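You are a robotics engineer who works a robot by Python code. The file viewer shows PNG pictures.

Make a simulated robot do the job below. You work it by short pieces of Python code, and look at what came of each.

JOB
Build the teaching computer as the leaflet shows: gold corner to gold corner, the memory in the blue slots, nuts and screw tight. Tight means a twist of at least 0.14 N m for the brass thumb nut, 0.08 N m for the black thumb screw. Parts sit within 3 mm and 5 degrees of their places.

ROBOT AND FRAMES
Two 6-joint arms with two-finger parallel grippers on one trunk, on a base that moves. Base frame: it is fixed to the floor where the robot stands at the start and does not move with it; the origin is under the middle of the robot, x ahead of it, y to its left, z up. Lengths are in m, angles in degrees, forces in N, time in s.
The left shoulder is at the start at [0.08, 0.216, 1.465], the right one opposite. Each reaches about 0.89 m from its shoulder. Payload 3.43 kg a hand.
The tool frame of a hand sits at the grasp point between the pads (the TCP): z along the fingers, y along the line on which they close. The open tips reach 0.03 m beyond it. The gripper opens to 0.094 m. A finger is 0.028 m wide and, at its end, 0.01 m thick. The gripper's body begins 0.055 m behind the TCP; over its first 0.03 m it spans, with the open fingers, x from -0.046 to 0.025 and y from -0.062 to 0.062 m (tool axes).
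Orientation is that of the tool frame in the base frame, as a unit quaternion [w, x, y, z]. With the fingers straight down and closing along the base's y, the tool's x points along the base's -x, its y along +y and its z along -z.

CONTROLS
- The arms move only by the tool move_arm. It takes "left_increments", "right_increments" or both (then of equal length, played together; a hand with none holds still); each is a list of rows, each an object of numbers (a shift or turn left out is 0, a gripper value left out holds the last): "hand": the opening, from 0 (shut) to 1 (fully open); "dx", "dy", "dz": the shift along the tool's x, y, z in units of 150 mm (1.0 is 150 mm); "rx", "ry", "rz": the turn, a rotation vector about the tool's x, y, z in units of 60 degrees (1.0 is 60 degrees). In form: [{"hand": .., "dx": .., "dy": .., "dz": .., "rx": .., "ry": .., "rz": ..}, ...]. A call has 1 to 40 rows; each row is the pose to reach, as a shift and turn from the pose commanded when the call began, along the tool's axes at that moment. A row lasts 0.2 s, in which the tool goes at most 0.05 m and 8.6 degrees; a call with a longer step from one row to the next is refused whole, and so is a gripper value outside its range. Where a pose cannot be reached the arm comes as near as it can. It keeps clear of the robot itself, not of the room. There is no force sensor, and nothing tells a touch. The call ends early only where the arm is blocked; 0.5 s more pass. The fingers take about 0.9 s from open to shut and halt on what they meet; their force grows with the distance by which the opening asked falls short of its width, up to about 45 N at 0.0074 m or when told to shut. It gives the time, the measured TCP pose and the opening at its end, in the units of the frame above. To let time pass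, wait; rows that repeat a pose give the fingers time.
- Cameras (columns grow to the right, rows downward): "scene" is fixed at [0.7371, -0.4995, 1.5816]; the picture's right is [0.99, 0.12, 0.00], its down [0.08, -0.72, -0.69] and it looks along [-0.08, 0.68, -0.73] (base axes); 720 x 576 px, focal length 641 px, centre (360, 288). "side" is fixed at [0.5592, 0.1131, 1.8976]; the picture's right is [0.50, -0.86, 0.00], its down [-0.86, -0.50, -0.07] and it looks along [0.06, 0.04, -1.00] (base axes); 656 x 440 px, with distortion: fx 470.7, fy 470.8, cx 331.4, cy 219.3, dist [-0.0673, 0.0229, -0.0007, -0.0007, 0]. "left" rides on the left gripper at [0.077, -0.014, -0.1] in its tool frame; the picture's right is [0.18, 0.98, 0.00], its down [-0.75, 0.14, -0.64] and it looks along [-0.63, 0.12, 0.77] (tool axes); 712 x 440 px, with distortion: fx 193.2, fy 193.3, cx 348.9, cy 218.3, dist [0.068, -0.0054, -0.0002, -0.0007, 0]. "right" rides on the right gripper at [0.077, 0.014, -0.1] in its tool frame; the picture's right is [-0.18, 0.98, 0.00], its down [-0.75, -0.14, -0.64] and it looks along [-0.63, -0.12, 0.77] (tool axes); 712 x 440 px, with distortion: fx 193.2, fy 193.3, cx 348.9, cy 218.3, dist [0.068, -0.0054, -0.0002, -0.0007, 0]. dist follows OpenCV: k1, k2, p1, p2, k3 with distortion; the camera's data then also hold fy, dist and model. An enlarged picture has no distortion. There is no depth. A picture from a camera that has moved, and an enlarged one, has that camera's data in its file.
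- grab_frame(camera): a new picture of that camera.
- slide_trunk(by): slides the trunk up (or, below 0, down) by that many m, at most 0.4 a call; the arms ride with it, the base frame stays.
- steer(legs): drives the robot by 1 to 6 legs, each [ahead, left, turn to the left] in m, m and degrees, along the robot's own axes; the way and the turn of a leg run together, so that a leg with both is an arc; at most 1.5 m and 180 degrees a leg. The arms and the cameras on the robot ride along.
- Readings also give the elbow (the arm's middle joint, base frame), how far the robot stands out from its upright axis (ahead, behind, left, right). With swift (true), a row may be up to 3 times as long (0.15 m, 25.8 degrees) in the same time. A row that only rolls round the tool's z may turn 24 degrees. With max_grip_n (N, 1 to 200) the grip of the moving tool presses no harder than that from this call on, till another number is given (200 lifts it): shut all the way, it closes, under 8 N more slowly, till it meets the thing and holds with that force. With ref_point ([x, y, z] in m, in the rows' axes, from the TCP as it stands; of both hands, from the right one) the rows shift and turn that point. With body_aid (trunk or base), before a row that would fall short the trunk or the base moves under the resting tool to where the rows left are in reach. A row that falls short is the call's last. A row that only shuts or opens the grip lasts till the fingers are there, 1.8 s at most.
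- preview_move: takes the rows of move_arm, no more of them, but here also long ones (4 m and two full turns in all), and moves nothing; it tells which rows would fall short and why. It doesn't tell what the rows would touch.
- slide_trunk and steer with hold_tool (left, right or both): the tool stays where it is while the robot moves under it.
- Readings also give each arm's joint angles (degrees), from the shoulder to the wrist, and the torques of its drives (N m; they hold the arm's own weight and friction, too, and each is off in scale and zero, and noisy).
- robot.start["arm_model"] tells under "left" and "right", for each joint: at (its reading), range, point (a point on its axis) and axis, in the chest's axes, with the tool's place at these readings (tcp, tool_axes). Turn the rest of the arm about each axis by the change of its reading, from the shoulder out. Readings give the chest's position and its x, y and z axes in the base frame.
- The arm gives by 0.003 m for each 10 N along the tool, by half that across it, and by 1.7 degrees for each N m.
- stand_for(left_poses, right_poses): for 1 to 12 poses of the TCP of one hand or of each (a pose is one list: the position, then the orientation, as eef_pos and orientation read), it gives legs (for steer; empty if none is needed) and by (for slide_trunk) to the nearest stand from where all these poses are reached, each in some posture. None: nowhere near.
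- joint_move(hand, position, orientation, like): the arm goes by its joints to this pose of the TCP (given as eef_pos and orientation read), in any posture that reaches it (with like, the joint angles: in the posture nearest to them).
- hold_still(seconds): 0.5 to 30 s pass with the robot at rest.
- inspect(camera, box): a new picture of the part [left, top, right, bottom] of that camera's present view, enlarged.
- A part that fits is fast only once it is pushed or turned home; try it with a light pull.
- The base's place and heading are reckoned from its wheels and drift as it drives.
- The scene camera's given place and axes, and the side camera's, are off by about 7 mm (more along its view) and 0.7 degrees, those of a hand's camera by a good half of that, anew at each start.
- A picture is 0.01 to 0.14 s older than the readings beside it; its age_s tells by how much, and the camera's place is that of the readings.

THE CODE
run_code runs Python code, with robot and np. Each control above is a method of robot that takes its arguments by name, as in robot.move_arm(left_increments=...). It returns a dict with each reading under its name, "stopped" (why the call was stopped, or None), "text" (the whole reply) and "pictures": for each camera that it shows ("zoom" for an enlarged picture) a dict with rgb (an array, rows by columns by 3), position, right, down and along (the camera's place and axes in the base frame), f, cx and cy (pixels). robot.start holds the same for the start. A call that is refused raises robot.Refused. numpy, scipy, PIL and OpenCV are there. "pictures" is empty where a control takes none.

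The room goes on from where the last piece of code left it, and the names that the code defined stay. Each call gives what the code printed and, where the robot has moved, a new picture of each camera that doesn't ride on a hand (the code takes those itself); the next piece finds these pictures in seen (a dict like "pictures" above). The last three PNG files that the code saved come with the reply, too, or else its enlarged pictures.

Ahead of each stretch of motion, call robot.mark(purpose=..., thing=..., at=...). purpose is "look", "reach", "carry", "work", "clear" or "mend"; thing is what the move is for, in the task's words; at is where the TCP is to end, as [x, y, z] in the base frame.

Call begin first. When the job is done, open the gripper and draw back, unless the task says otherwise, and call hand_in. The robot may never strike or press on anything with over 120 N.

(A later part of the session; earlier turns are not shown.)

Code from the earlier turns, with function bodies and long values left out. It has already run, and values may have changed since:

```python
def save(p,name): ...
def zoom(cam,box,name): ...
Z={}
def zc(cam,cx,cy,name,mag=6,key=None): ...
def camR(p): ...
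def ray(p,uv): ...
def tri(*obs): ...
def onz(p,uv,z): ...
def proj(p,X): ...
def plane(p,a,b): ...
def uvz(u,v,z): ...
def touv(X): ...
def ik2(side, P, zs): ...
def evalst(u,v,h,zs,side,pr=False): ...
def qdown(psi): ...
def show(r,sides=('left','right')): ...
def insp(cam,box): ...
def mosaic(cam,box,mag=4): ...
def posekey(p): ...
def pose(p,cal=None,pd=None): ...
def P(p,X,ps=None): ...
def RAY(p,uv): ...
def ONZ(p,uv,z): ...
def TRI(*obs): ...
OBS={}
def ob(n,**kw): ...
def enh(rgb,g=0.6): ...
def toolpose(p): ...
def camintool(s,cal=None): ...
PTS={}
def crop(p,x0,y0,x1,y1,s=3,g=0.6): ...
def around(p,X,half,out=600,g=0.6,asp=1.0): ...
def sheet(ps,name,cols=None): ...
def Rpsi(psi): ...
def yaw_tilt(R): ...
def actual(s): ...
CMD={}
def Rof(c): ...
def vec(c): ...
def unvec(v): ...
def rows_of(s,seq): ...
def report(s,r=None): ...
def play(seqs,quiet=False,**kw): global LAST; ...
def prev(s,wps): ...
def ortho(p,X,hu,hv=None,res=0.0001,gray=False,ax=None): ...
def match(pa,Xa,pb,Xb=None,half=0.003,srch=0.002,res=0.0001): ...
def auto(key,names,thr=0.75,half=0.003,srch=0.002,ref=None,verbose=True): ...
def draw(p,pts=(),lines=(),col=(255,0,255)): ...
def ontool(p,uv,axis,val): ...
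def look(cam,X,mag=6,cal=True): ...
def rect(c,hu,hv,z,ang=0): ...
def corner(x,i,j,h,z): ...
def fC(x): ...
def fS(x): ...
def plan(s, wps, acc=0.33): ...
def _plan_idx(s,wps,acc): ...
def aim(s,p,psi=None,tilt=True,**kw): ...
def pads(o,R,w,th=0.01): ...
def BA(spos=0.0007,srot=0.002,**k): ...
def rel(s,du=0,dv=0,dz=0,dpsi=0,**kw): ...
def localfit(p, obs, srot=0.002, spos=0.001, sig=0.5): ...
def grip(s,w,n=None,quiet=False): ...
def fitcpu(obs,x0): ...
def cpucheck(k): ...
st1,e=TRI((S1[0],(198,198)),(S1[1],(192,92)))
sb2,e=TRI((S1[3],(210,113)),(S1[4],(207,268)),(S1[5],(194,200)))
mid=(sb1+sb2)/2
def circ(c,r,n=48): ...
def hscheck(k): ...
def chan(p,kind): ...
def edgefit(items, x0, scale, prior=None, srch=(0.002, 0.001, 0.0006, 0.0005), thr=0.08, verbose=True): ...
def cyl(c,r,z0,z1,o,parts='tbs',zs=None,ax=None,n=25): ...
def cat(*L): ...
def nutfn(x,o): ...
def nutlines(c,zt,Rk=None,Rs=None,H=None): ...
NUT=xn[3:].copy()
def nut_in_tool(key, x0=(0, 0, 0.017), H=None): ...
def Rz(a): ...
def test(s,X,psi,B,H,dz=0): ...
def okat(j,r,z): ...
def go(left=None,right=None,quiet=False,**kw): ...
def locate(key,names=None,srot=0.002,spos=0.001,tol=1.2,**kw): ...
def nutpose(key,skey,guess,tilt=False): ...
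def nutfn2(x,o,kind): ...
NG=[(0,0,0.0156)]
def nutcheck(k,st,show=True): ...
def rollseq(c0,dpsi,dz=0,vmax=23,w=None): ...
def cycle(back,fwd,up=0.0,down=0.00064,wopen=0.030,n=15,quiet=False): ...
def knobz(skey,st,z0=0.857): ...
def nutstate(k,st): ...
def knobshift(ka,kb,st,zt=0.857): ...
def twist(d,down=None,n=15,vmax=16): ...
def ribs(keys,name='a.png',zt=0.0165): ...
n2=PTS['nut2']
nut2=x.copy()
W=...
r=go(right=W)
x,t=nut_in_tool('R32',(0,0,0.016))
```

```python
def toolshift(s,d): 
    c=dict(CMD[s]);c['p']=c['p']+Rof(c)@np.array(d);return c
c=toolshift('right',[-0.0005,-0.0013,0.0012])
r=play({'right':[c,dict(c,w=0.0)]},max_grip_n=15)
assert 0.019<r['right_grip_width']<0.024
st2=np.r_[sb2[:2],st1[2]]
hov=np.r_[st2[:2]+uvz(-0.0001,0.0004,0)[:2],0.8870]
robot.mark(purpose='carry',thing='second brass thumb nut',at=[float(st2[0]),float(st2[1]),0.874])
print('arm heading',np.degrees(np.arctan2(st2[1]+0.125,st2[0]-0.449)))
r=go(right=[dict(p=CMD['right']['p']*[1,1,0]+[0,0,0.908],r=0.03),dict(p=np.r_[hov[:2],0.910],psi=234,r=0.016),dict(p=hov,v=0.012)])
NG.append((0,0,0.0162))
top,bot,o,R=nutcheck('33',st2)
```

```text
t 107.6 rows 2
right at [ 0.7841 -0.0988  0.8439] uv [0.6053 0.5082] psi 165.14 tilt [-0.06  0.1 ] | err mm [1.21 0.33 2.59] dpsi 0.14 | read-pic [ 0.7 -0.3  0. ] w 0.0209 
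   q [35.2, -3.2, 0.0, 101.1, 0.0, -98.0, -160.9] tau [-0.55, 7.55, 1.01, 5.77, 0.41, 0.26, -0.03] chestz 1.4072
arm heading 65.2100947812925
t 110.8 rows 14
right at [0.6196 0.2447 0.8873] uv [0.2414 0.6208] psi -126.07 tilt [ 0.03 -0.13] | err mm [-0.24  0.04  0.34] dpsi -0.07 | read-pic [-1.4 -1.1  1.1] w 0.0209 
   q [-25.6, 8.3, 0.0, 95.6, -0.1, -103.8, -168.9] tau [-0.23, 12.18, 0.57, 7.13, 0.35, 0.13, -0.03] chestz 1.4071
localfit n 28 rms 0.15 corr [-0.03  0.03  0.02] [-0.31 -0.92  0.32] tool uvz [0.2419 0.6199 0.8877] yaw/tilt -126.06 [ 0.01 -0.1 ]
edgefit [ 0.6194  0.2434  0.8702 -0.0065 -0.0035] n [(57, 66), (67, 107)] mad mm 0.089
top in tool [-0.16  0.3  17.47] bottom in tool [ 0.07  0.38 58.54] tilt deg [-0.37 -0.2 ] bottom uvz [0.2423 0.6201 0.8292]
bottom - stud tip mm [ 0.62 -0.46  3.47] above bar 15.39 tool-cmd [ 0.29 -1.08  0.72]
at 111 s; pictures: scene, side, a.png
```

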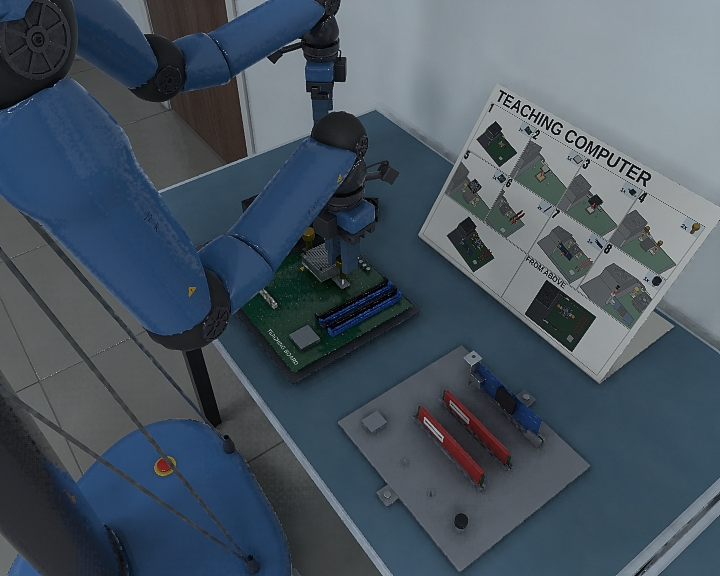

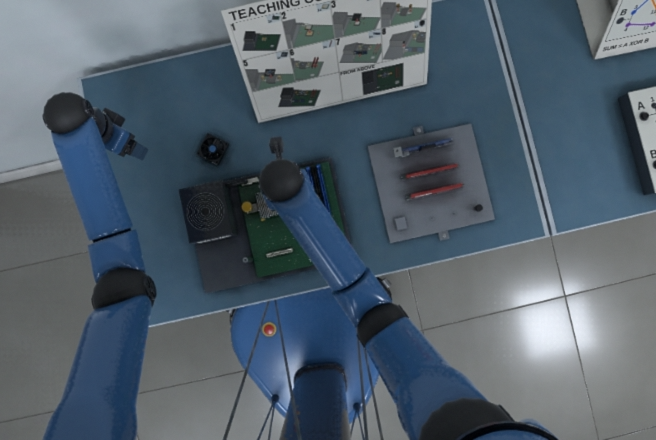

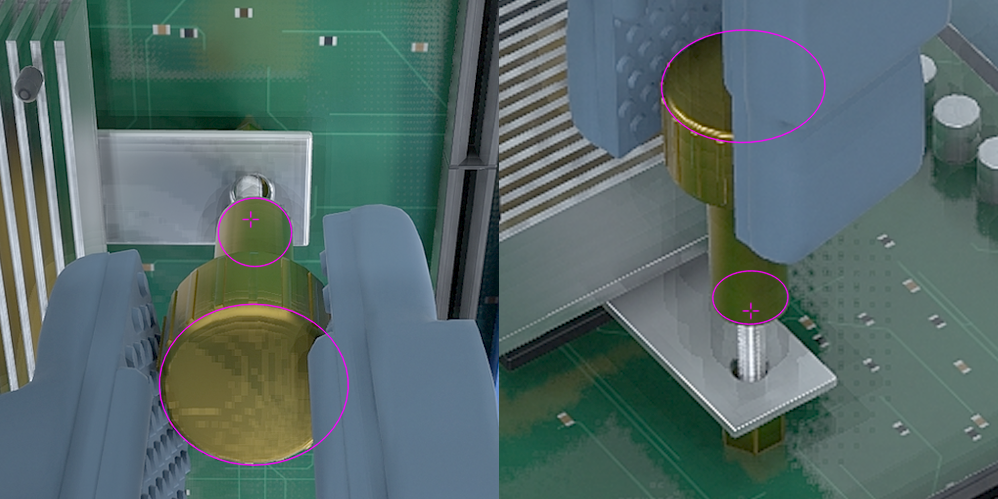

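```python
r=go(right=[rel('right',-0.0005,0.0005,-0.0025,v=0.003,r=0.001),rel('right',-0.0005,0.0005,-0.0138,v=0.004)])
top,bot,o,R=nutcheck('34',st2)
```

```text
t 111.7 rows 4
right at [0.6206 0.2448 0.876 ] uv [0.242  0.6217] psi -126.06 tilt [0.17 0.06] | err mm [ 0.81 -0.53  2.79] dpsi -0.06 | read-pic [-0.1 -0.8  0.4] w 0.0209 
   q [-25.5, 8.1, 0.0, 93.7, 0.0, -101.7, -168.9] tau [0.71, 10.49, 0.86, 5.23, 0.01, 0.37, -0.13] chestz 1.4072
localfit n 26 rms 0.15 corr [-0.04 -0.08 -0.04] [-1.38 -0.25 -0.08] tool uvz [0.2414 0.6206 0.8759] yaw/tilt -126.1 [ 0.13 -0.02]
edgefit [ 0.6196  0.2443  0.8583  0.0018 -0.006 ] n [(57, 66), (65, 107)] mad mm 0.055
top in tool [-0.13  0.32 17.56] bottom in tool [-0.06  0.16 58.63] tilt deg [ 0.1  -0.35] bottom uvz [0.2415 0.6207 0.8172]
bottom - stud tip mm [-0.22  0.1  -8.47] above bar 3.44 tool-cmd [ 0.29 -0.89  2.67]
at 112 s; pictures: scene, side, a.png
```

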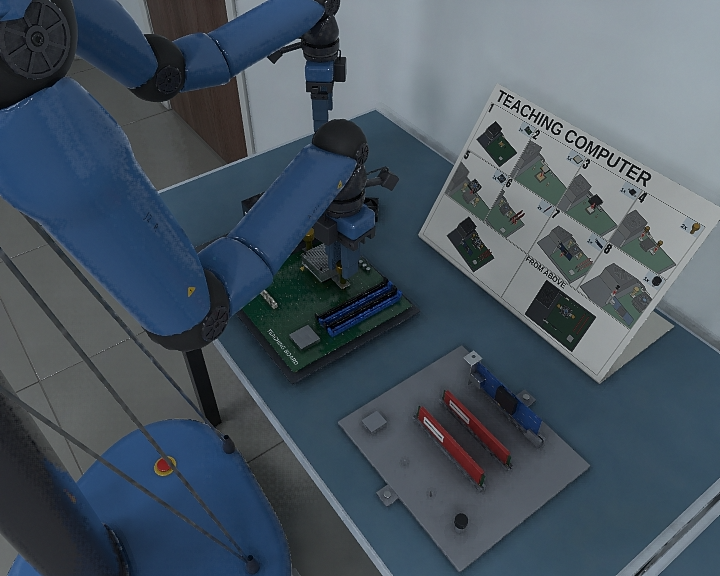

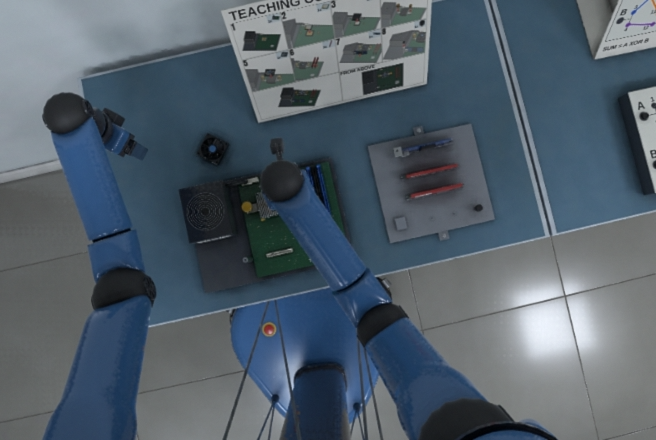

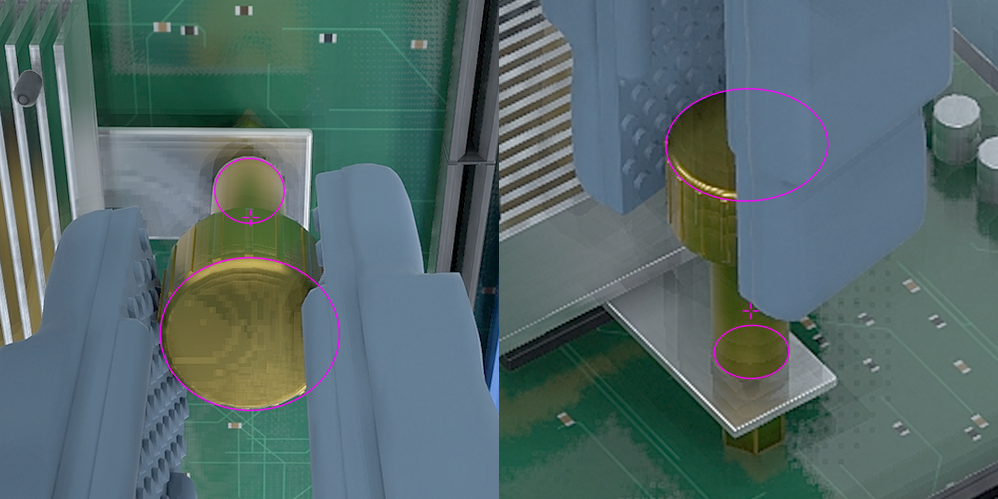

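```python
seq=rollseq(CMD['right'],-338,-0.0003)
t=robot.preview_move(right_increments=rows_of('right',seq))['text'];print(len(seq),t);assert 'every row' in t
robot.mark(purpose='work',thing='second brass thumb nut',at=[float(st2[0]),float(st2[1]),0.873])
r=play({'right':seq});Z['sc35']=look('scene',st2+[0,0,0.015])
r=cycle(338,338,up=0.0008,down=0.00066);Z['sc36']=look('scene',st2+[0,0,0.015])
print(knobshift('sc35','sc36',st2))
sheet([draw(around(Z[k],st2+[0,0,0.01],0.026,400,0.5),[st2]) for k in('sc34','sc35','sc36')],'a.png')
```

```text
17 every row is in reach
t 115.5 rows 17
right at [0.6196 0.2445 0.8752] uv [0.2415 0.6207] psi -104.16 tilt [-0.08 -0.2 ] | err mm [-0.27 -0.84  2.28] dpsi -0.16 | read-pic [ 0.2 -0.5  0.4] w 0.0209 
   q [-25.7, 8.3, 0.0, 93.4, -0.2, -101.6, 169.2] tau [-0.36, 10.91, 0.41, 6.72, 0.03, 0.3, -0.02] chestz 1.4071
t 124.9 rows 36
right at [0.621  0.247  0.8742] uv [0.2407 0.6235] psi -104.39 tilt [-0.17 -0.02] | err mm [1.22 1.63 1.16] dpsi -0.39 | read-pic [ 0.3 -1.2  1. ] w 0.0209 
   q [-25.6, 8.4, 0.0, 92.9, -0.1, -101.5, 169.3] tau [-0.12, 12.71, 0.44, 6.54, 0.26, 0.09, 0.02] chestz 1.4071
(np.float64(0.57), 1.0)
at 125 s; pictures: scene, side, a.png
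```

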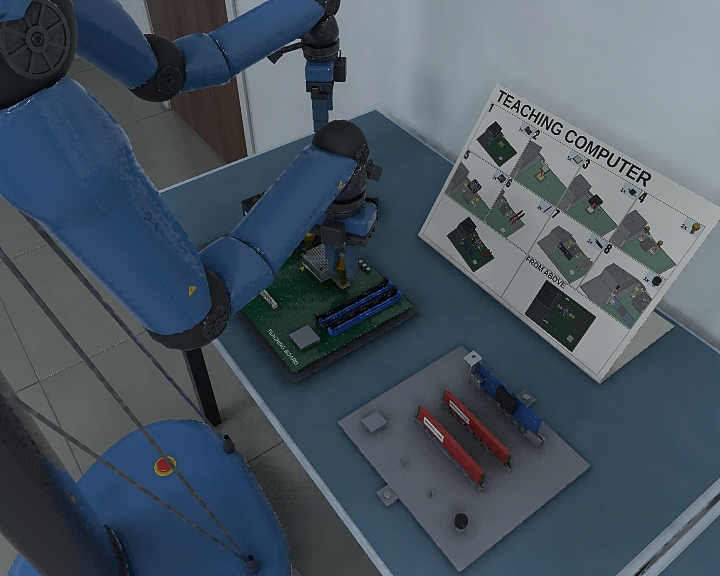

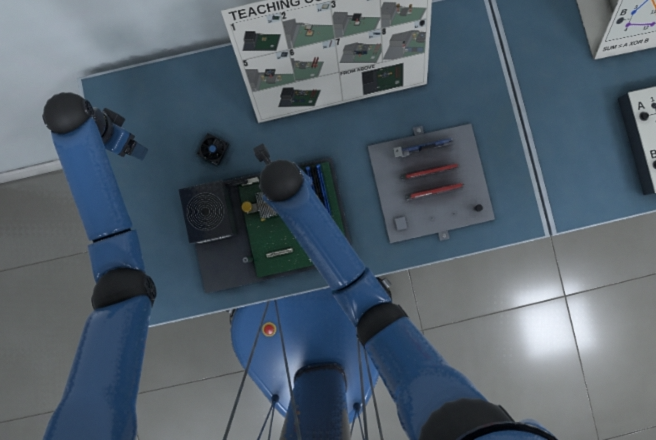

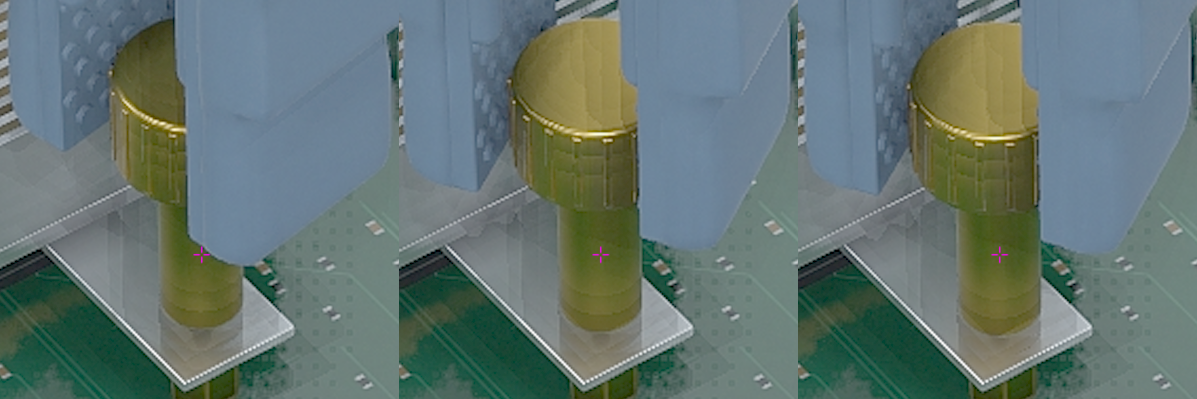

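```python
for k,n in(('37',15),('38',15),('39',33)):
    r=cycle(338,338,up=0.0,down=0.00066,n=n,quiet=True);Z['sc'+k]=look('scene',st2+[0,0,0.015])
    print(k,knobshift('sc35','sc'+k,st2),r['right_joint angles'],r['right_joint torques'],r['right_grip_width'],r['stopped'])
    if r['stopped']: break
Z['R39']=mosaic('right',[290,90,420,210],6)
sheet([draw(around(Z[k],st2+[0,0,0.01],0.026,400,0.5),[st2]) for k in('sc38','sc39')]+ribs(['R39']),'a.png')
```

```text
37 (np.float64(1.28), 0.99) [-25.4, 8.2, 0.0, 92.9, 0.1, -101.2, 168.9] [0.7, 13.52, 0.9, 7.54, 0.18, 0.52, -0.11] 0.0209 None
38 (np.float64(1.7), 0.99) [-25.6, 8.3, 0.0, 92.8, 0.0, -101.0, 168.8] [-0.17, 11.04, 0.72, 7.03, -0.13, -0.04, 0.0] 0.021 None
39 (np.float64(1.84), 1.0) [-25.6, 8.3, 0.0, 92.7, -0.1, -101.0, 168.8] [0.7, 13.14, 0.77, 6.76, 0.26, 0.13, 0.19] 0.0207 None
at 153 s; pictures: scene, side, a.png
```

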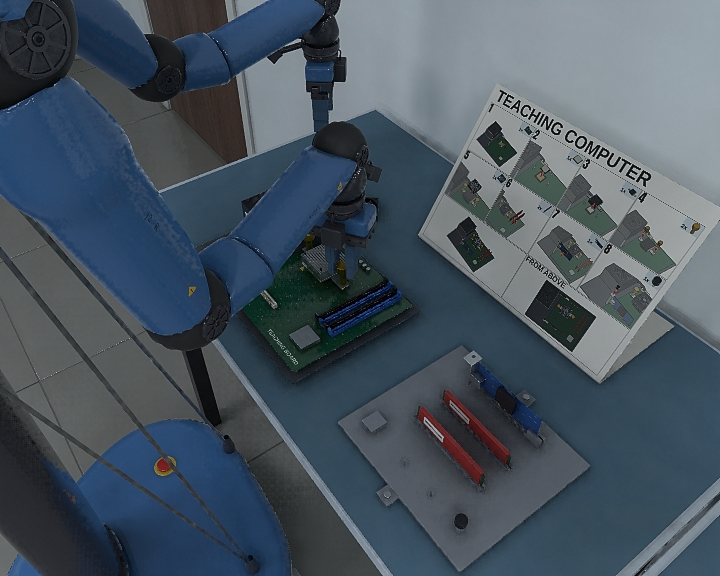

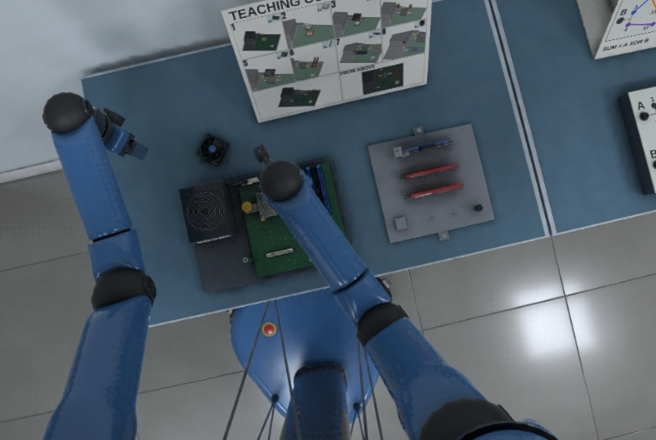

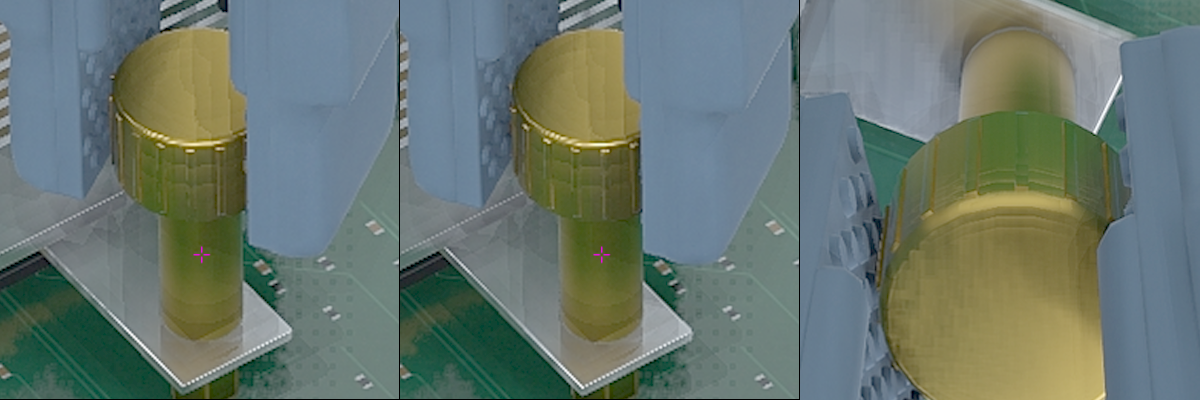

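```python
fh=np.array([PTS['fan%d'%i] for i in range(4)]);fan=fh.mean(0);d=(fh[3]-fh[0])+(fh[2]-fh[1]);d2=(fh[1]-fh[0])+(fh[2]-fh[3])
fan_ang=(np.degrees(np.arctan2(d[1],d[0]))+np.degrees(np.arctan2(d2[1],d2[0]))-90)/2;print(fan,fan_ang,np.linalg.norm(d)/2)
for n in('l1TL','l1TR','l2TL','l2TR'):print(n,touv(PTS[n]))
robot.mark(purpose='clear',thing='second brass thumb nut',at=[float(st2[0]),float(st2[1]),0.905])
r=grip('right',0.034,quiet=True)
ram1=uvz(0.571,0.5675,0.885)
WR=[dict(p=CMD['right']['p']*[1,1,0]+[0,0,0.905],r=0.012),dict(p=ram1,psi=-47.2,w=0.024,wat=0.3)]
WL=[dict(p=np.r_[fan[:2],0.875],psi=fan_ang,r=0.03,w=0.072),dict(p=np.r_[fan[:2],0.8145],v=0.018)]
robot.mark(purpose='reach',thing='fan (left hand); the right hand clears toward the memory',at=[float(fan[0]),float(fan[1]),0.8145])
r=go(left=WL,right=WR)
Z['L7']=mosaic('left',[260,50,460,240],6);Z['scL7']=look('scene',fan)
G7=around(Z['L7'],fan,0.055,700,0.45);F7=around(Z['scL7'],fan,0.055,700,0.45)
sheet([G7,F7],'a.png')
```

```text
[0.6262 0.4766 0.7932] 3.73287183798854 0.049124024473459725
l1TL [0.5206 0.5643 0.8133]
l1TR [0.5603 0.5643 0.8135]
l2TL [0.5204 0.6114 0.8129]
l2TR [0.5602 0.6114 0.8129]
t 156.5 rows 11
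left at [0.6257 0.476  0.8141] uv [0.0759 0.7825] psi 3.82 tilt [-0.1  0.2] | err mm [-0.46 -0.55 -0.4 ] dpsi 0.09 | read-pic [1.3 0.1 2.3] w 0.0712 
   q [-8.9, 31.5, 0.0, 47.8, -0.1, -79.5, -26.8] tau [-0.07, 17.01, 0.0, 8.31, 0.09, -0.05, -0.2] chestz 1.4068
right at [ 0.8046 -0.0327  0.8842] uv [0.5707 0.5681] psi -47.42 tilt [ 0.18 -0.07] | err mm [ 0.27  0.66 -0.76] dpsi -0.22 | read-pic [-0.2 -0.2  1.8] w 0.0236 
   q [25.2, 2.3, 0.0, 102.5, 0.2, -104.7, 61.7] tau [-0.27, 9.25, 0.71, 7.1, 0.25, 0.08, -0.04] chestz 1.4068
at 156 s; pictures: scene, side, a.png
```

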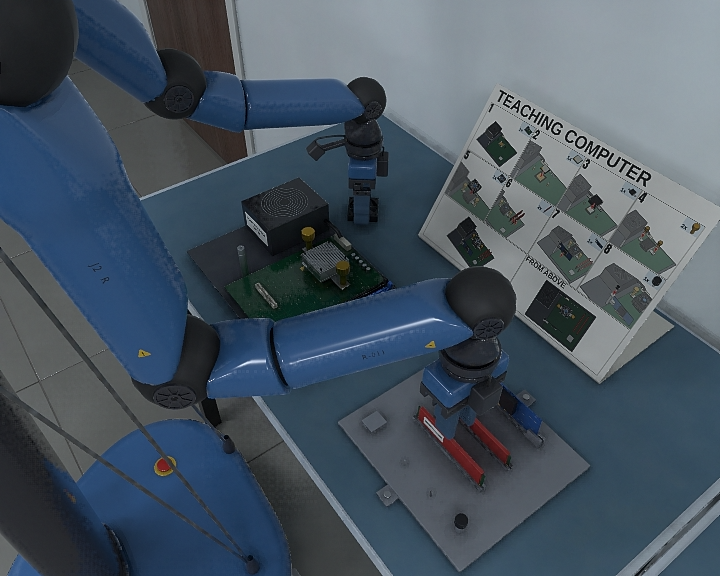

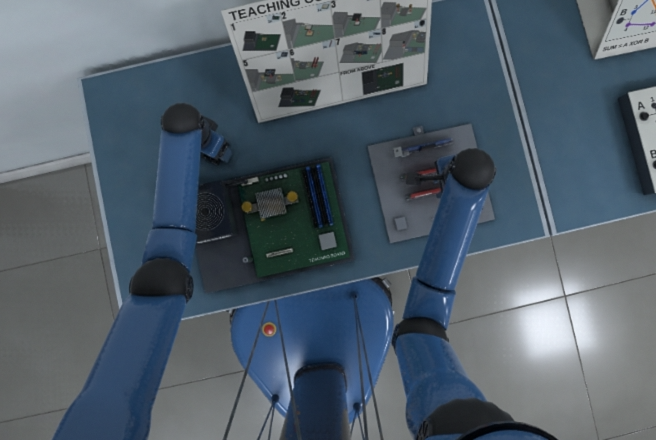

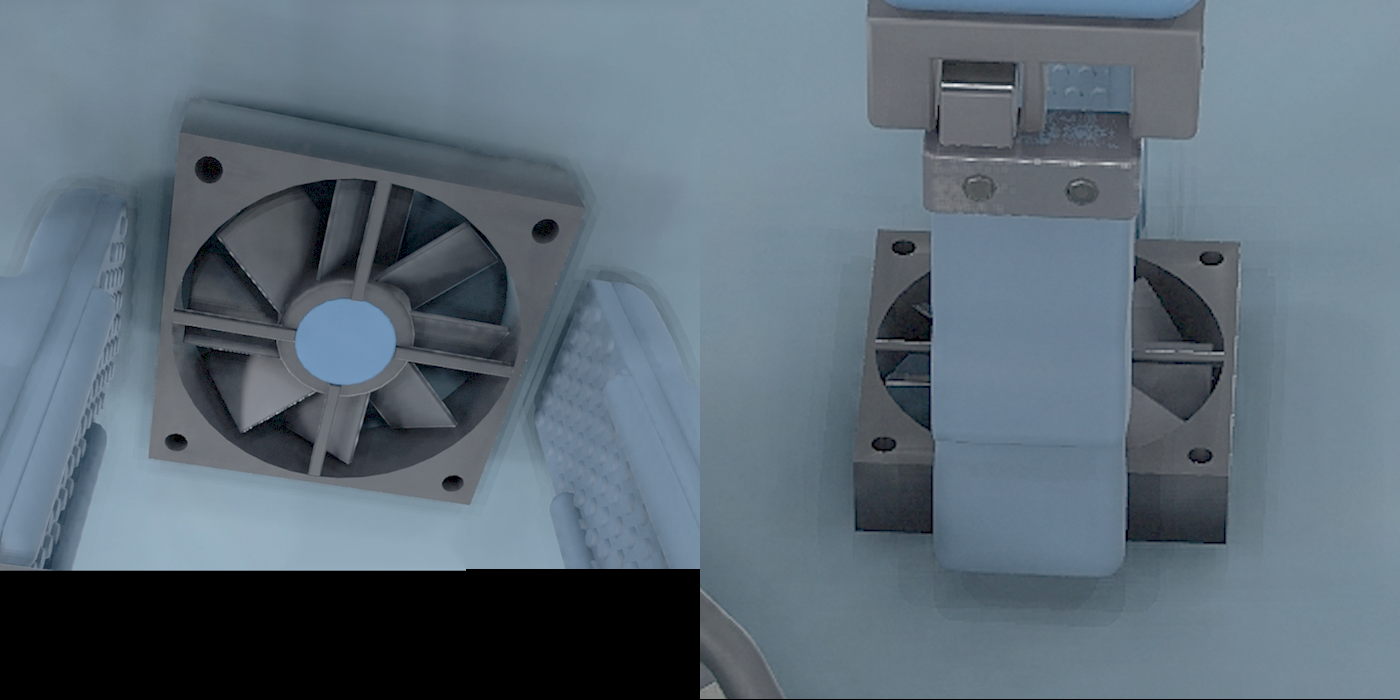

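```python
Z['L7g']=G7;Z['scL7f']=F7
for i,(a,b) in enumerate(zip([(208,169),(545,231),(453,483),(176,441)],[(183,443),(203,246),(511,258),(500,455)])): ob('fan%d'%i,L7g=a,scL7f=b)
o,R=localfit(G7,[(G7,PTS['fan%d'%i],OBS['fan%d'%i]['L7g']) for i in range(4)],sig=1)
print([(1000*R.T@(PTS['fan%d'%i]-o)).round(1) for i in range(4)])
Xt=ONZ(F7,(155,462),fan[2]);print('thickness',[ (z,(1000*(ONZ(F7,(156,530),z)-Xt)).round(1)) for z in(0.777,0.778,0.779,0.780)])
print('hole dia',np.linalg.norm(ONZ(G7,(194,167),fan[2])-ONZ(G7,(223,172),fan[2])))
ctr=np.r_[mid[:2],0.84]
Z['scP']=look('scene',ctr);Z['siP']=look('side',ctr)
PP=[ctr+uvz(0.0006+0.0245*i,-0.0005+0.0245*j,0.002) for i,j in((-1,-1),(-1,1),(1,1),(1,-1))]
PC=[around(Z[k],X,0.007,300,0.6) for k in('scP','siP','R15') for X in PP]
sheet([draw(c,[PP[i%4]]) for i,c in enumerate(PC)],'a.png',4)
```

```text
localfit n 4 rms 0.46 corr [-0.   -0.03  0.02] [-0.22  0.68  1.41] tool uvz [0.0752 0.7829 0.8155] yaw/tilt 3.84 [-0.1   0.17]
[array([ 23.9, -24.7,  22.4]), array([23.8, 24.5, 22.5]), array([-25.3,  24.3,  22.2]), array([-25.2, -24.8,  22.4])]
thickness [(0.777, array([ -0.4,   2.9, -16.2])), (0.778, array([ -0.3,   1.7, -15.2])), (0.779, array([ -0.1,   0.6, -14.2])), (0.78, array([  0.1,  -0.6, -13.2]))]
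hole dia 0.004046243152966931
at 156 s; pictures: a.png
```

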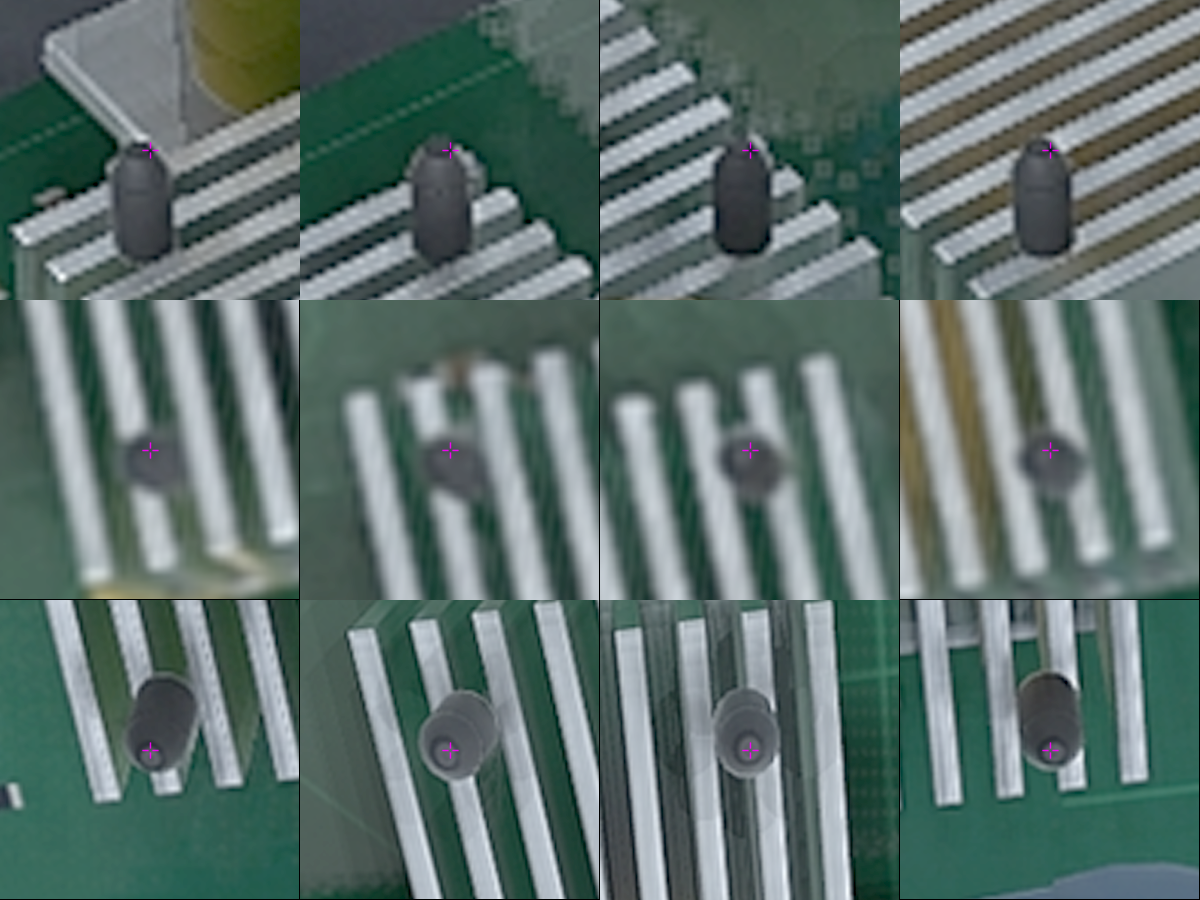

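```python
a=[TRI((PC[i],uv),(PC[8+i],uv2)) for i,(uv,uv2) in enumerate(zip([(141,146),(141,146),(142,144),(142,145)],[(152,157),(143,152),(149,149),(152,158)]))]
for X,e in a: print(touv(X),e)
pins=np.array([ONZ(PC[4+i],uv,0.8388) for i,uv in enumerate([(155,160),(155,163),(151,163),(152,163)])]);print([touv(p) for p in pins])
pt=np.array([X for X,e in a]);print(touv(pt.mean(0)),touv(pins.mean(0)))
def sq_ang(q):
    q=np.array([touv(x) for x in q]);d=(q[3]-q[0])+(q[2]-q[1]);e=(q[1]-q[0])+(q[2]-q[3]);return (np.degrees(np.arctan2(d[1],d[0]))+np.degrees(np.arctan2(e[1],e[0]))-90)/2
print(sq_ang(pt),sq_ang(pins))
pc=pt.mean(0);pang=(sq_ang(pt)+sq_ang(pins))/2
r=grip('left',0.0,22)
assert 0.055<r['left_grip_width']<0.06
hov=np.r_[pc[:2]+uvz(-0.0002,0,0)[:2],0.8825]
robot.mark(purpose='carry',thing='fan',at=[float(pc[0]),float(pc[1]),0.872])
r=go(left=[dict(p=CMD['left']['p']*[1,1,0]+[0,0,0.905],r=0.035),dict(p=np.r_[hov[:2],0.905],psi=-47.2+pang,r=0.014),dict(p=hov,v=0.012)])
Z['L8']=mosaic('left',[200,10,500,235],6);Z['scL8']=look('scene',pc+[0,0,0.01])
o,R=locate('L8')
G8=around(Z['L8'],pc+[0,0,0.012],0.055,700,0.45);F8_=around(Z['scL8'],pc+[0,0,0.012],0.055,700,0.45)
sheet([G8,F8_],'a.png')
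```

```text
[0.1655 0.5952 0.8423] [0.14, 0.14]
[0.1651 0.6444 0.842 ] [0.09, 0.09]
[0.2144 0.6445 0.8422] [0.21, 0.21]
[0.2145 0.5953 0.8424] [0.1, 0.1]
[array([0.1653, 0.5954, 0.8388]), array([0.1653, 0.6444, 0.8388]), array([0.2142, 0.6444, 0.8388]), array([0.2143, 0.5953, 0.8388])]
[0.1899 0.6199 0.8422] [0.1898 0.6199 0.8388]
0.1821931993009045 0.00235952317675725
t 157.6 rows 1
left at [0.6255 0.4755 0.8156] uv [0.0761 0.782 ] psi 3.81 tilt [-0.02 -0.2 ] | err mm [-0.65 -1.12  1.06] dpsi 0.08 | read-pic [1.  0.2 1. ] w 0.0572 
   q [-8.8, 31.0, 0.0, 48.7, 0.0, -79.5, -26.8] tau [0.2, 16.53, -0.02, 7.73, 0.13, 0.0, -0.14] chestz 1.4068
t 160.5 rows 12
left at [0.5846 0.2837 0.8835] uv [0.1891 0.6217] psi -46.98 tilt [-0.21  0.01] | err mm [0.94 1.69 0.96] dpsi 0.13 | read-pic [-2.1 -2.3  0.3] w 0.0571 
   q [-29.1, 9.9, 0.0, 92.7, 0.2, -102.7, -57.4] tau [0.44, 12.14, 0.11, 8.8, 0.11, -0.03, -0.12] chestz 1.4068
localfit n 43 rms 0.08 corr [-0.06  0.09 -0.03] [-1.12 -0.79 -0.26] tool uvz [0.1889 0.6201 0.8831] yaw/tilt -47.01 [-0.27  0.11]
at 161 s; pictures: scene, side, a.png
```

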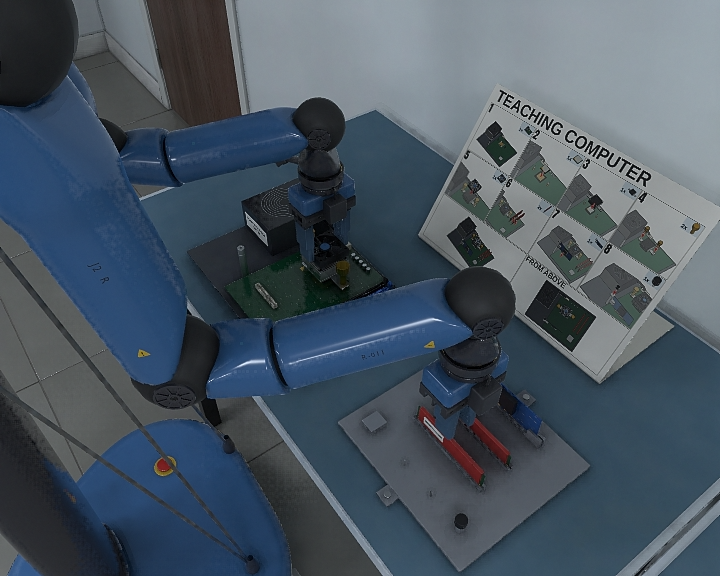

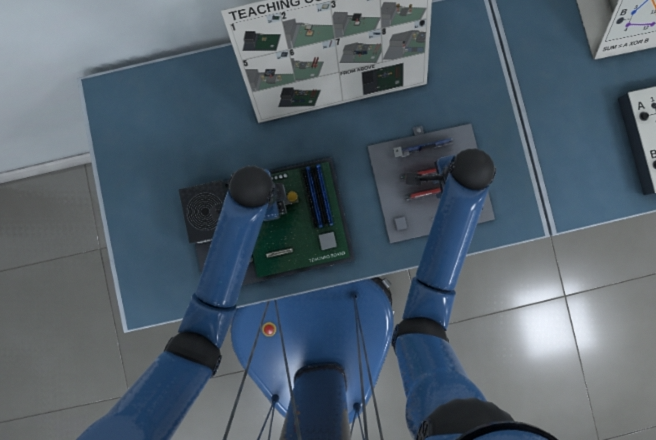

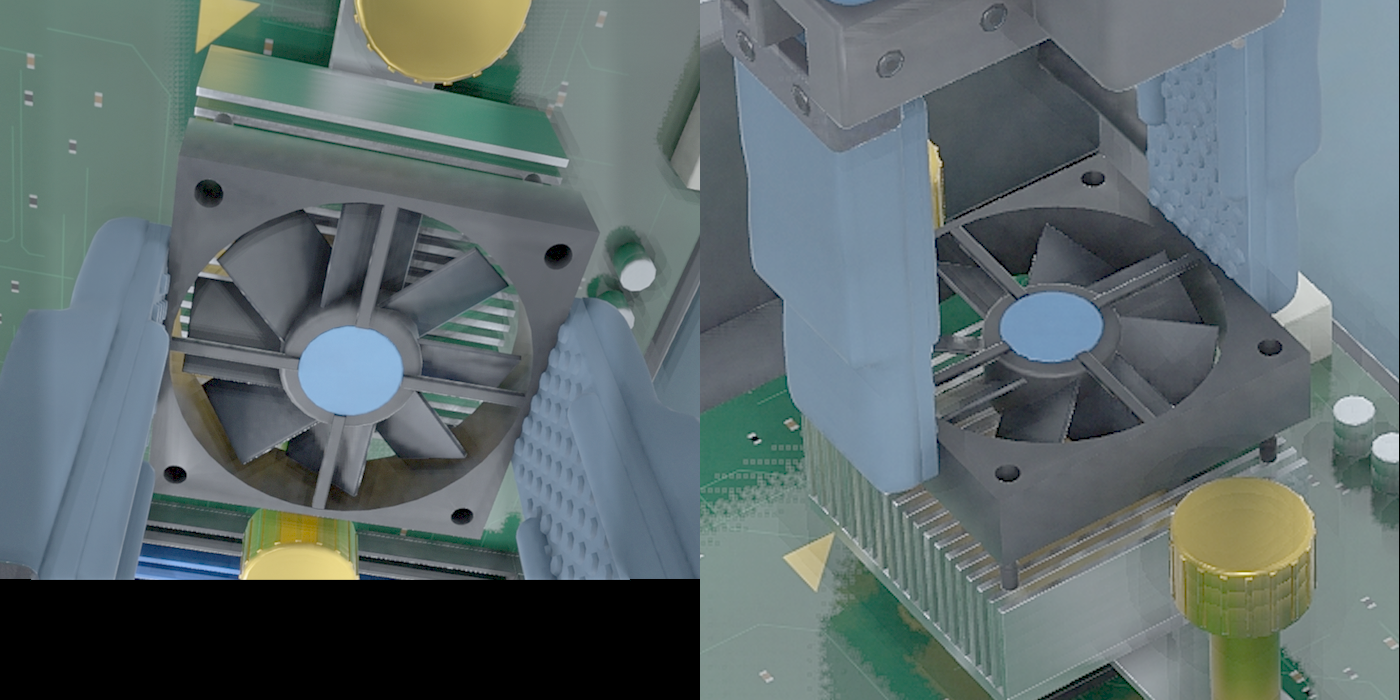

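```python
ga=[(208,193),(558,256),(462,516),(175,474)];fa=[None,(393,178),(570,347),(307,472)]
hh=[TRI((G8,a),(F8_,b)) for a,b in zip(ga[1:],fa[1:])];zf=np.mean([h[0][2] for h in hh])
FH=np.array([ONZ(G8,ga[0],zf)]+[h[0] for h in hh]);print([h[1] for h in hh])
for h,p in zip(FH,pt): print((1000*touv(h-p)).round(2))
print('mean',1000*touv(FH.mean(0)-pc),'ang',sq_ang(FH)-pang)
o8L,R8L=toolpose(G8);FT=(FH-o8L)@R8L
```

```text
[[0.04, 0.04], [0.0, 0.0], [0.02, 0.02]]
[ 0.42  0.03 18.06]
[ 0.62  0.06 18.34]
[ 0.56  0.13 17.97]
[ 0.38  0.22 18.19]
mean [ 0.4938  0.1124 18.1411] ang 0.056173251453536466
at 161 s; pictures: none, as the robot has not moved
```

```python
def fancheck(k):
    Z['L'+k]=mosaic('left',[200,10,500,235],6);Z['scL'+k]=look('scene',pc+[0,0,0.01])
    o,R=locate('L'+k);F=o+FT@R.T
    print('fan-pins',(1000*touv(F.mean(0)-pc)).round(2),'ang',round(sq_ang(F)-pang,2),'tool-cmd',(1000*touv(o-CMD['left']['p'])).round(2))
    L=[circ(f,0.002) for f in F]
    sheet([draw(around(Z['L'+k],pc+[0,0,0.008],0.05,600,0.45),lines=L),draw(around(Z['scL'+k],pc+[0,0,0.005],0.05,600,0.45),lines=L)],'a.png');return o,R
r=go(left=[rel('left',-0.0004,-0.0001,-0.003,v=0.003,r=0.001),rel('left',-0.0004,-0.0001,-0.008,v=0.003)])
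_=fancheck('9')
```

```text
t 161.5 rows 3
left at [0.5822 0.2852 0.8746] uv [0.1863 0.6209] psi -47.01 tilt [-0.28  0.04] | err mm [-1.19  3.02  0.08] dpsi 0.10 | read-pic [ 0.5 -2.7  2.5] w 0.0571 
   q [-29.1, 9.6, 0.0, 91.6, 0.2, -101.3, -57.4] tau [0.35, 12.04, 0.09, 8.4, 0.13, -0.12, -0.15] chestz 1.4068
localfit n 42 rms 0.08 corr [0.03 0.01 0.02] [ 0.21 -2.44  0.23] tool uvz [0.1882 0.6195 0.8748] yaw/tilt -46.98 [-0.25  0.06]
fan-pins [-0.24 -0.49  9.77] ang 0.08 tool-cmd [-1.15 -0.28  0.27]
at 162 s; pictures: scene, side, a.png
```

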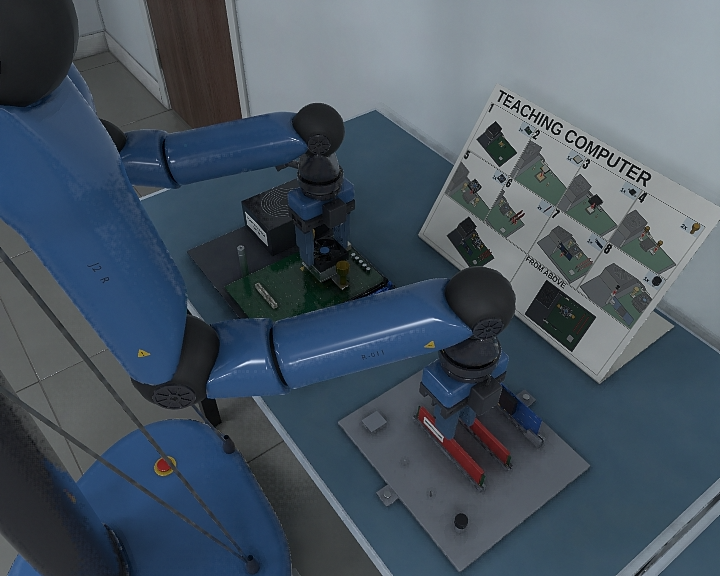

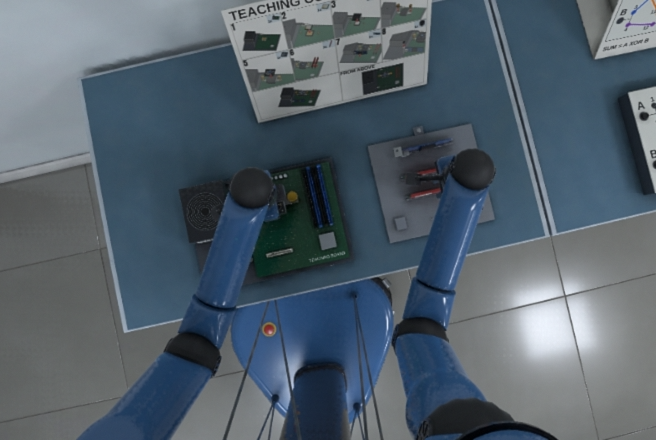

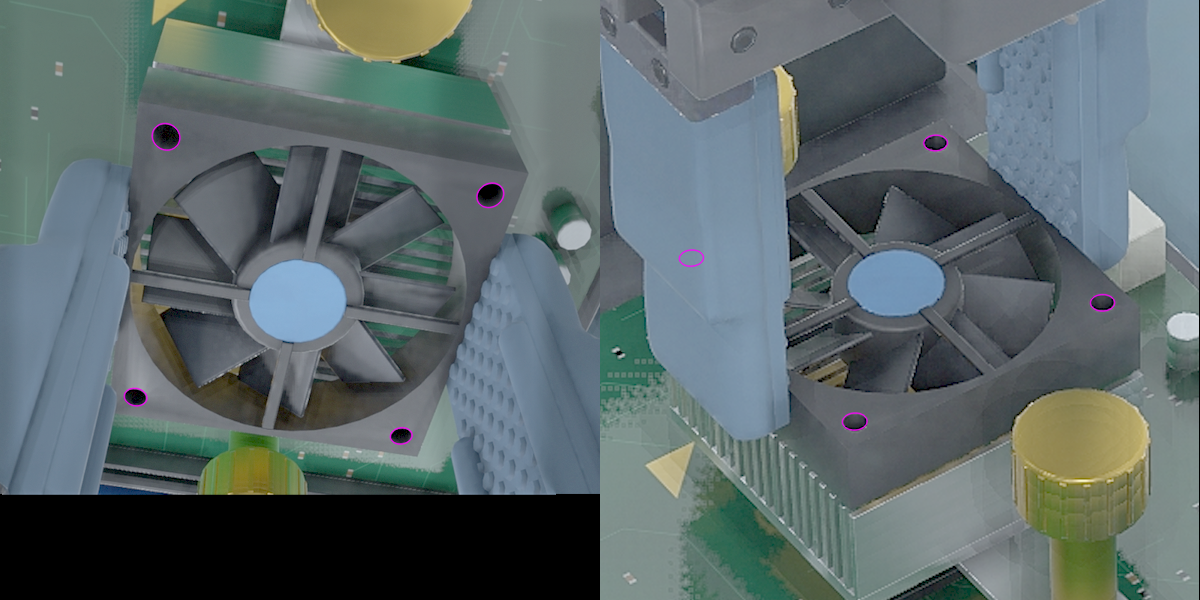

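```python
robot.mark(purpose='work',thing='fan',at=[float(pc[0]),float(pc[1]),0.872])
r=go(left=[rel('left',0.0002,0.0004,-0.0085,v=0.003)],max_grip_n=40)
_=fancheck('10')
```

```text
t 162.3 rows 3
left at [0.5819 0.2839 0.8725] uv [0.1871 0.6199] psi -46.96 tilt [-0.15 -0.09] | err mm [-1.84  1.58  6.52] dpsi 0.15 | read-pic [-0.1 -0.5  1.2] w 0.0567 
   q [-29.0, 9.7, 0.0, 90.9, 0.2, -100.6, -57.5] tau [-0.35, 7.63, 0.37, 3.95, 0.38, 0.59, -0.18] chestz 1.407
localfit n 42 rms 0.09 corr [-0.05 -0.09 -0.01] [ 0.45 -0.65  0.3 ] tool uvz [0.188  0.6198 0.873 ] yaw/tilt -46.96 [-0.2  -0.18]
fan-pins [-0.29 -0.08  7.96] ang 0.1 tool-cmd [-1.45 -0.35  6.96]
at 162 s; pictures: scene, side, a.png
```

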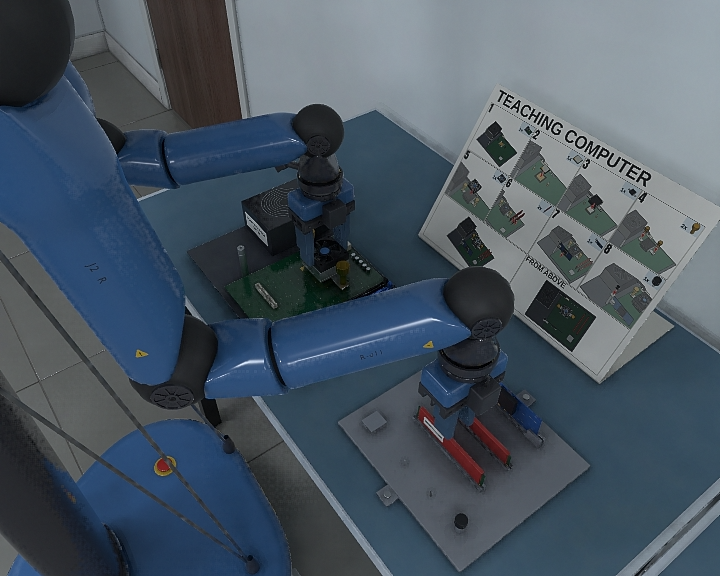

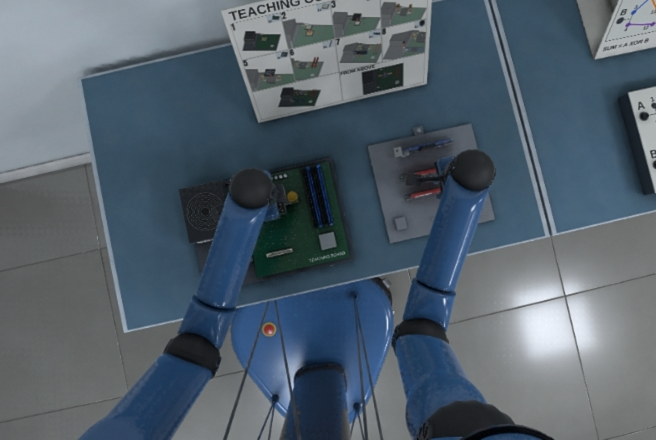

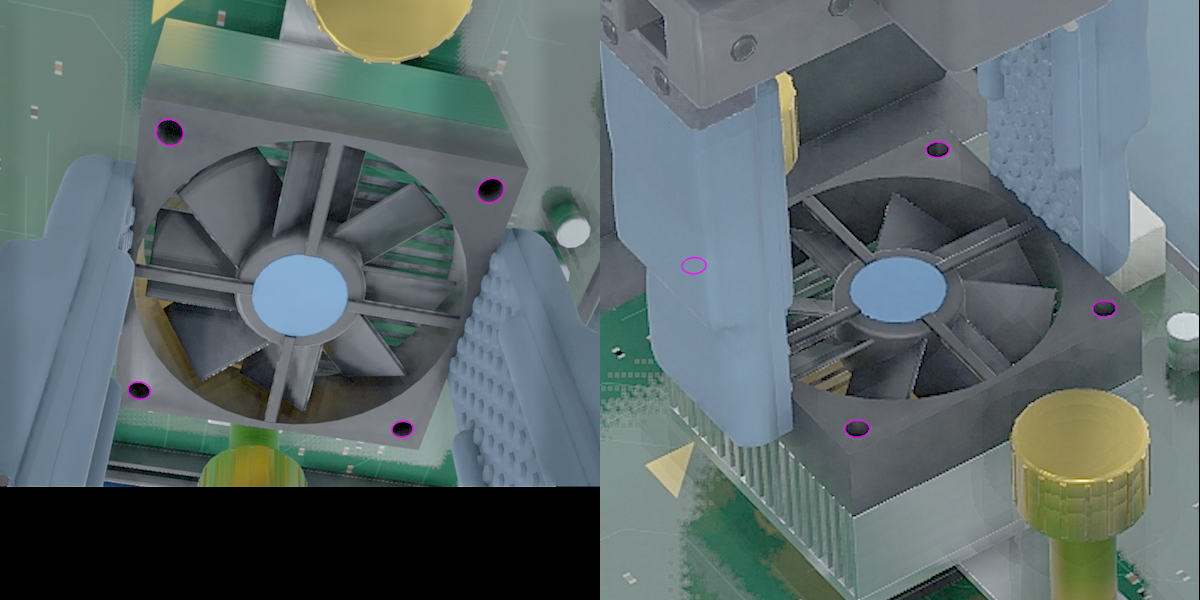

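```python
r=go(left=[rel('left',0,0,0.0067+0.0022,v=0.004)])
_=fancheck('11')
```

```text
t 163.3 rows 3
left at [0.5819 0.2839 0.8725] uv [0.1871 0.6198] psi -46.95 tilt [-0.15 -0.07] | err mm [-1.88  1.58 -2.4 ] dpsi 0.16 | read-pic [-0.1 -0.5  1.2] w 0.0567 
   q [-29.1, 9.4, 0.0, 91.6, 0.2, -100.8, -57.3] tau [-0.55, 13.89, 0.11, 10.94, 0.75, -0.04, -0.17] chestz 1.4053
localfit n 42 rms 0.1 corr [-0.06 -0.08 -0.  ] [ 0.52 -0.65  0.35] tool uvz [0.1881 0.6198 0.873 ] yaw/tilt -46.95 [-0.21 -0.15]
fan-pins [-0.29 -0.08  7.98] ang 0.12 tool-cmd [-1.44 -0.34 -1.92]
at 163 s; pictures: scene, side, a.png
```

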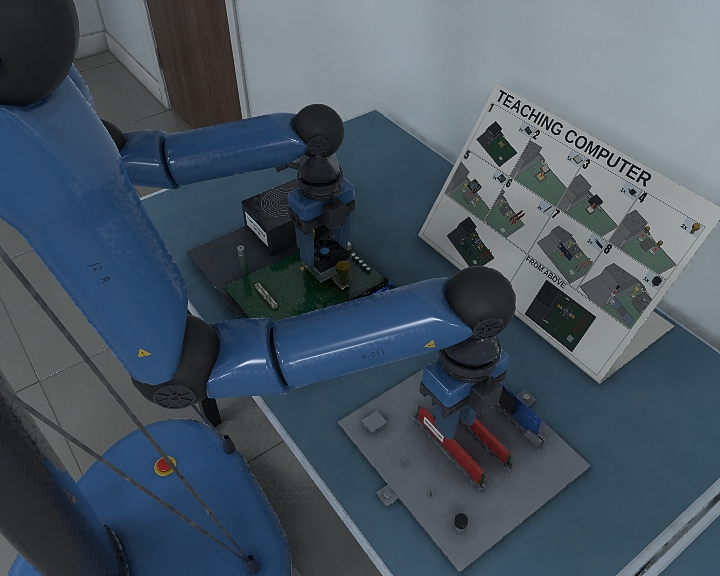

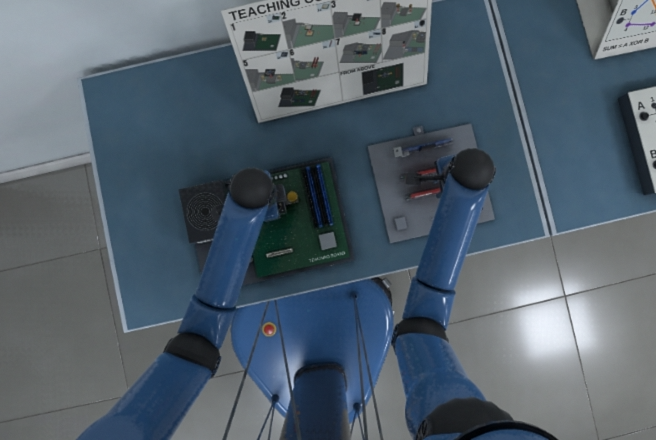

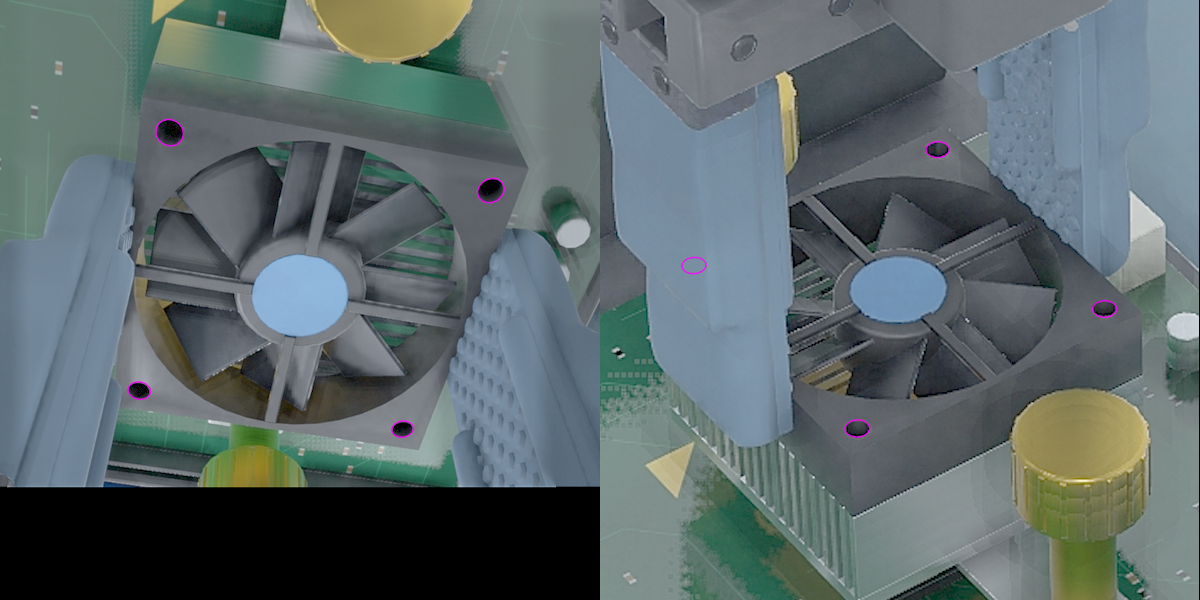

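```python
Z['R40']=mosaic('right',[220,0,520,240],5)
sheet([Z['R40']],'a.png')
Z['sc_ramL']=mosaic('scene',[400,380,520,500],6)
sheet([crop(Z['R15'],1280,20,1800,1080,1.0,0.55),crop(Z['sc_dimm'],60,80,640,480,1.7,0.55)],'b.png')
```

```text
at 163 s; pictures: a.png, b.png
```

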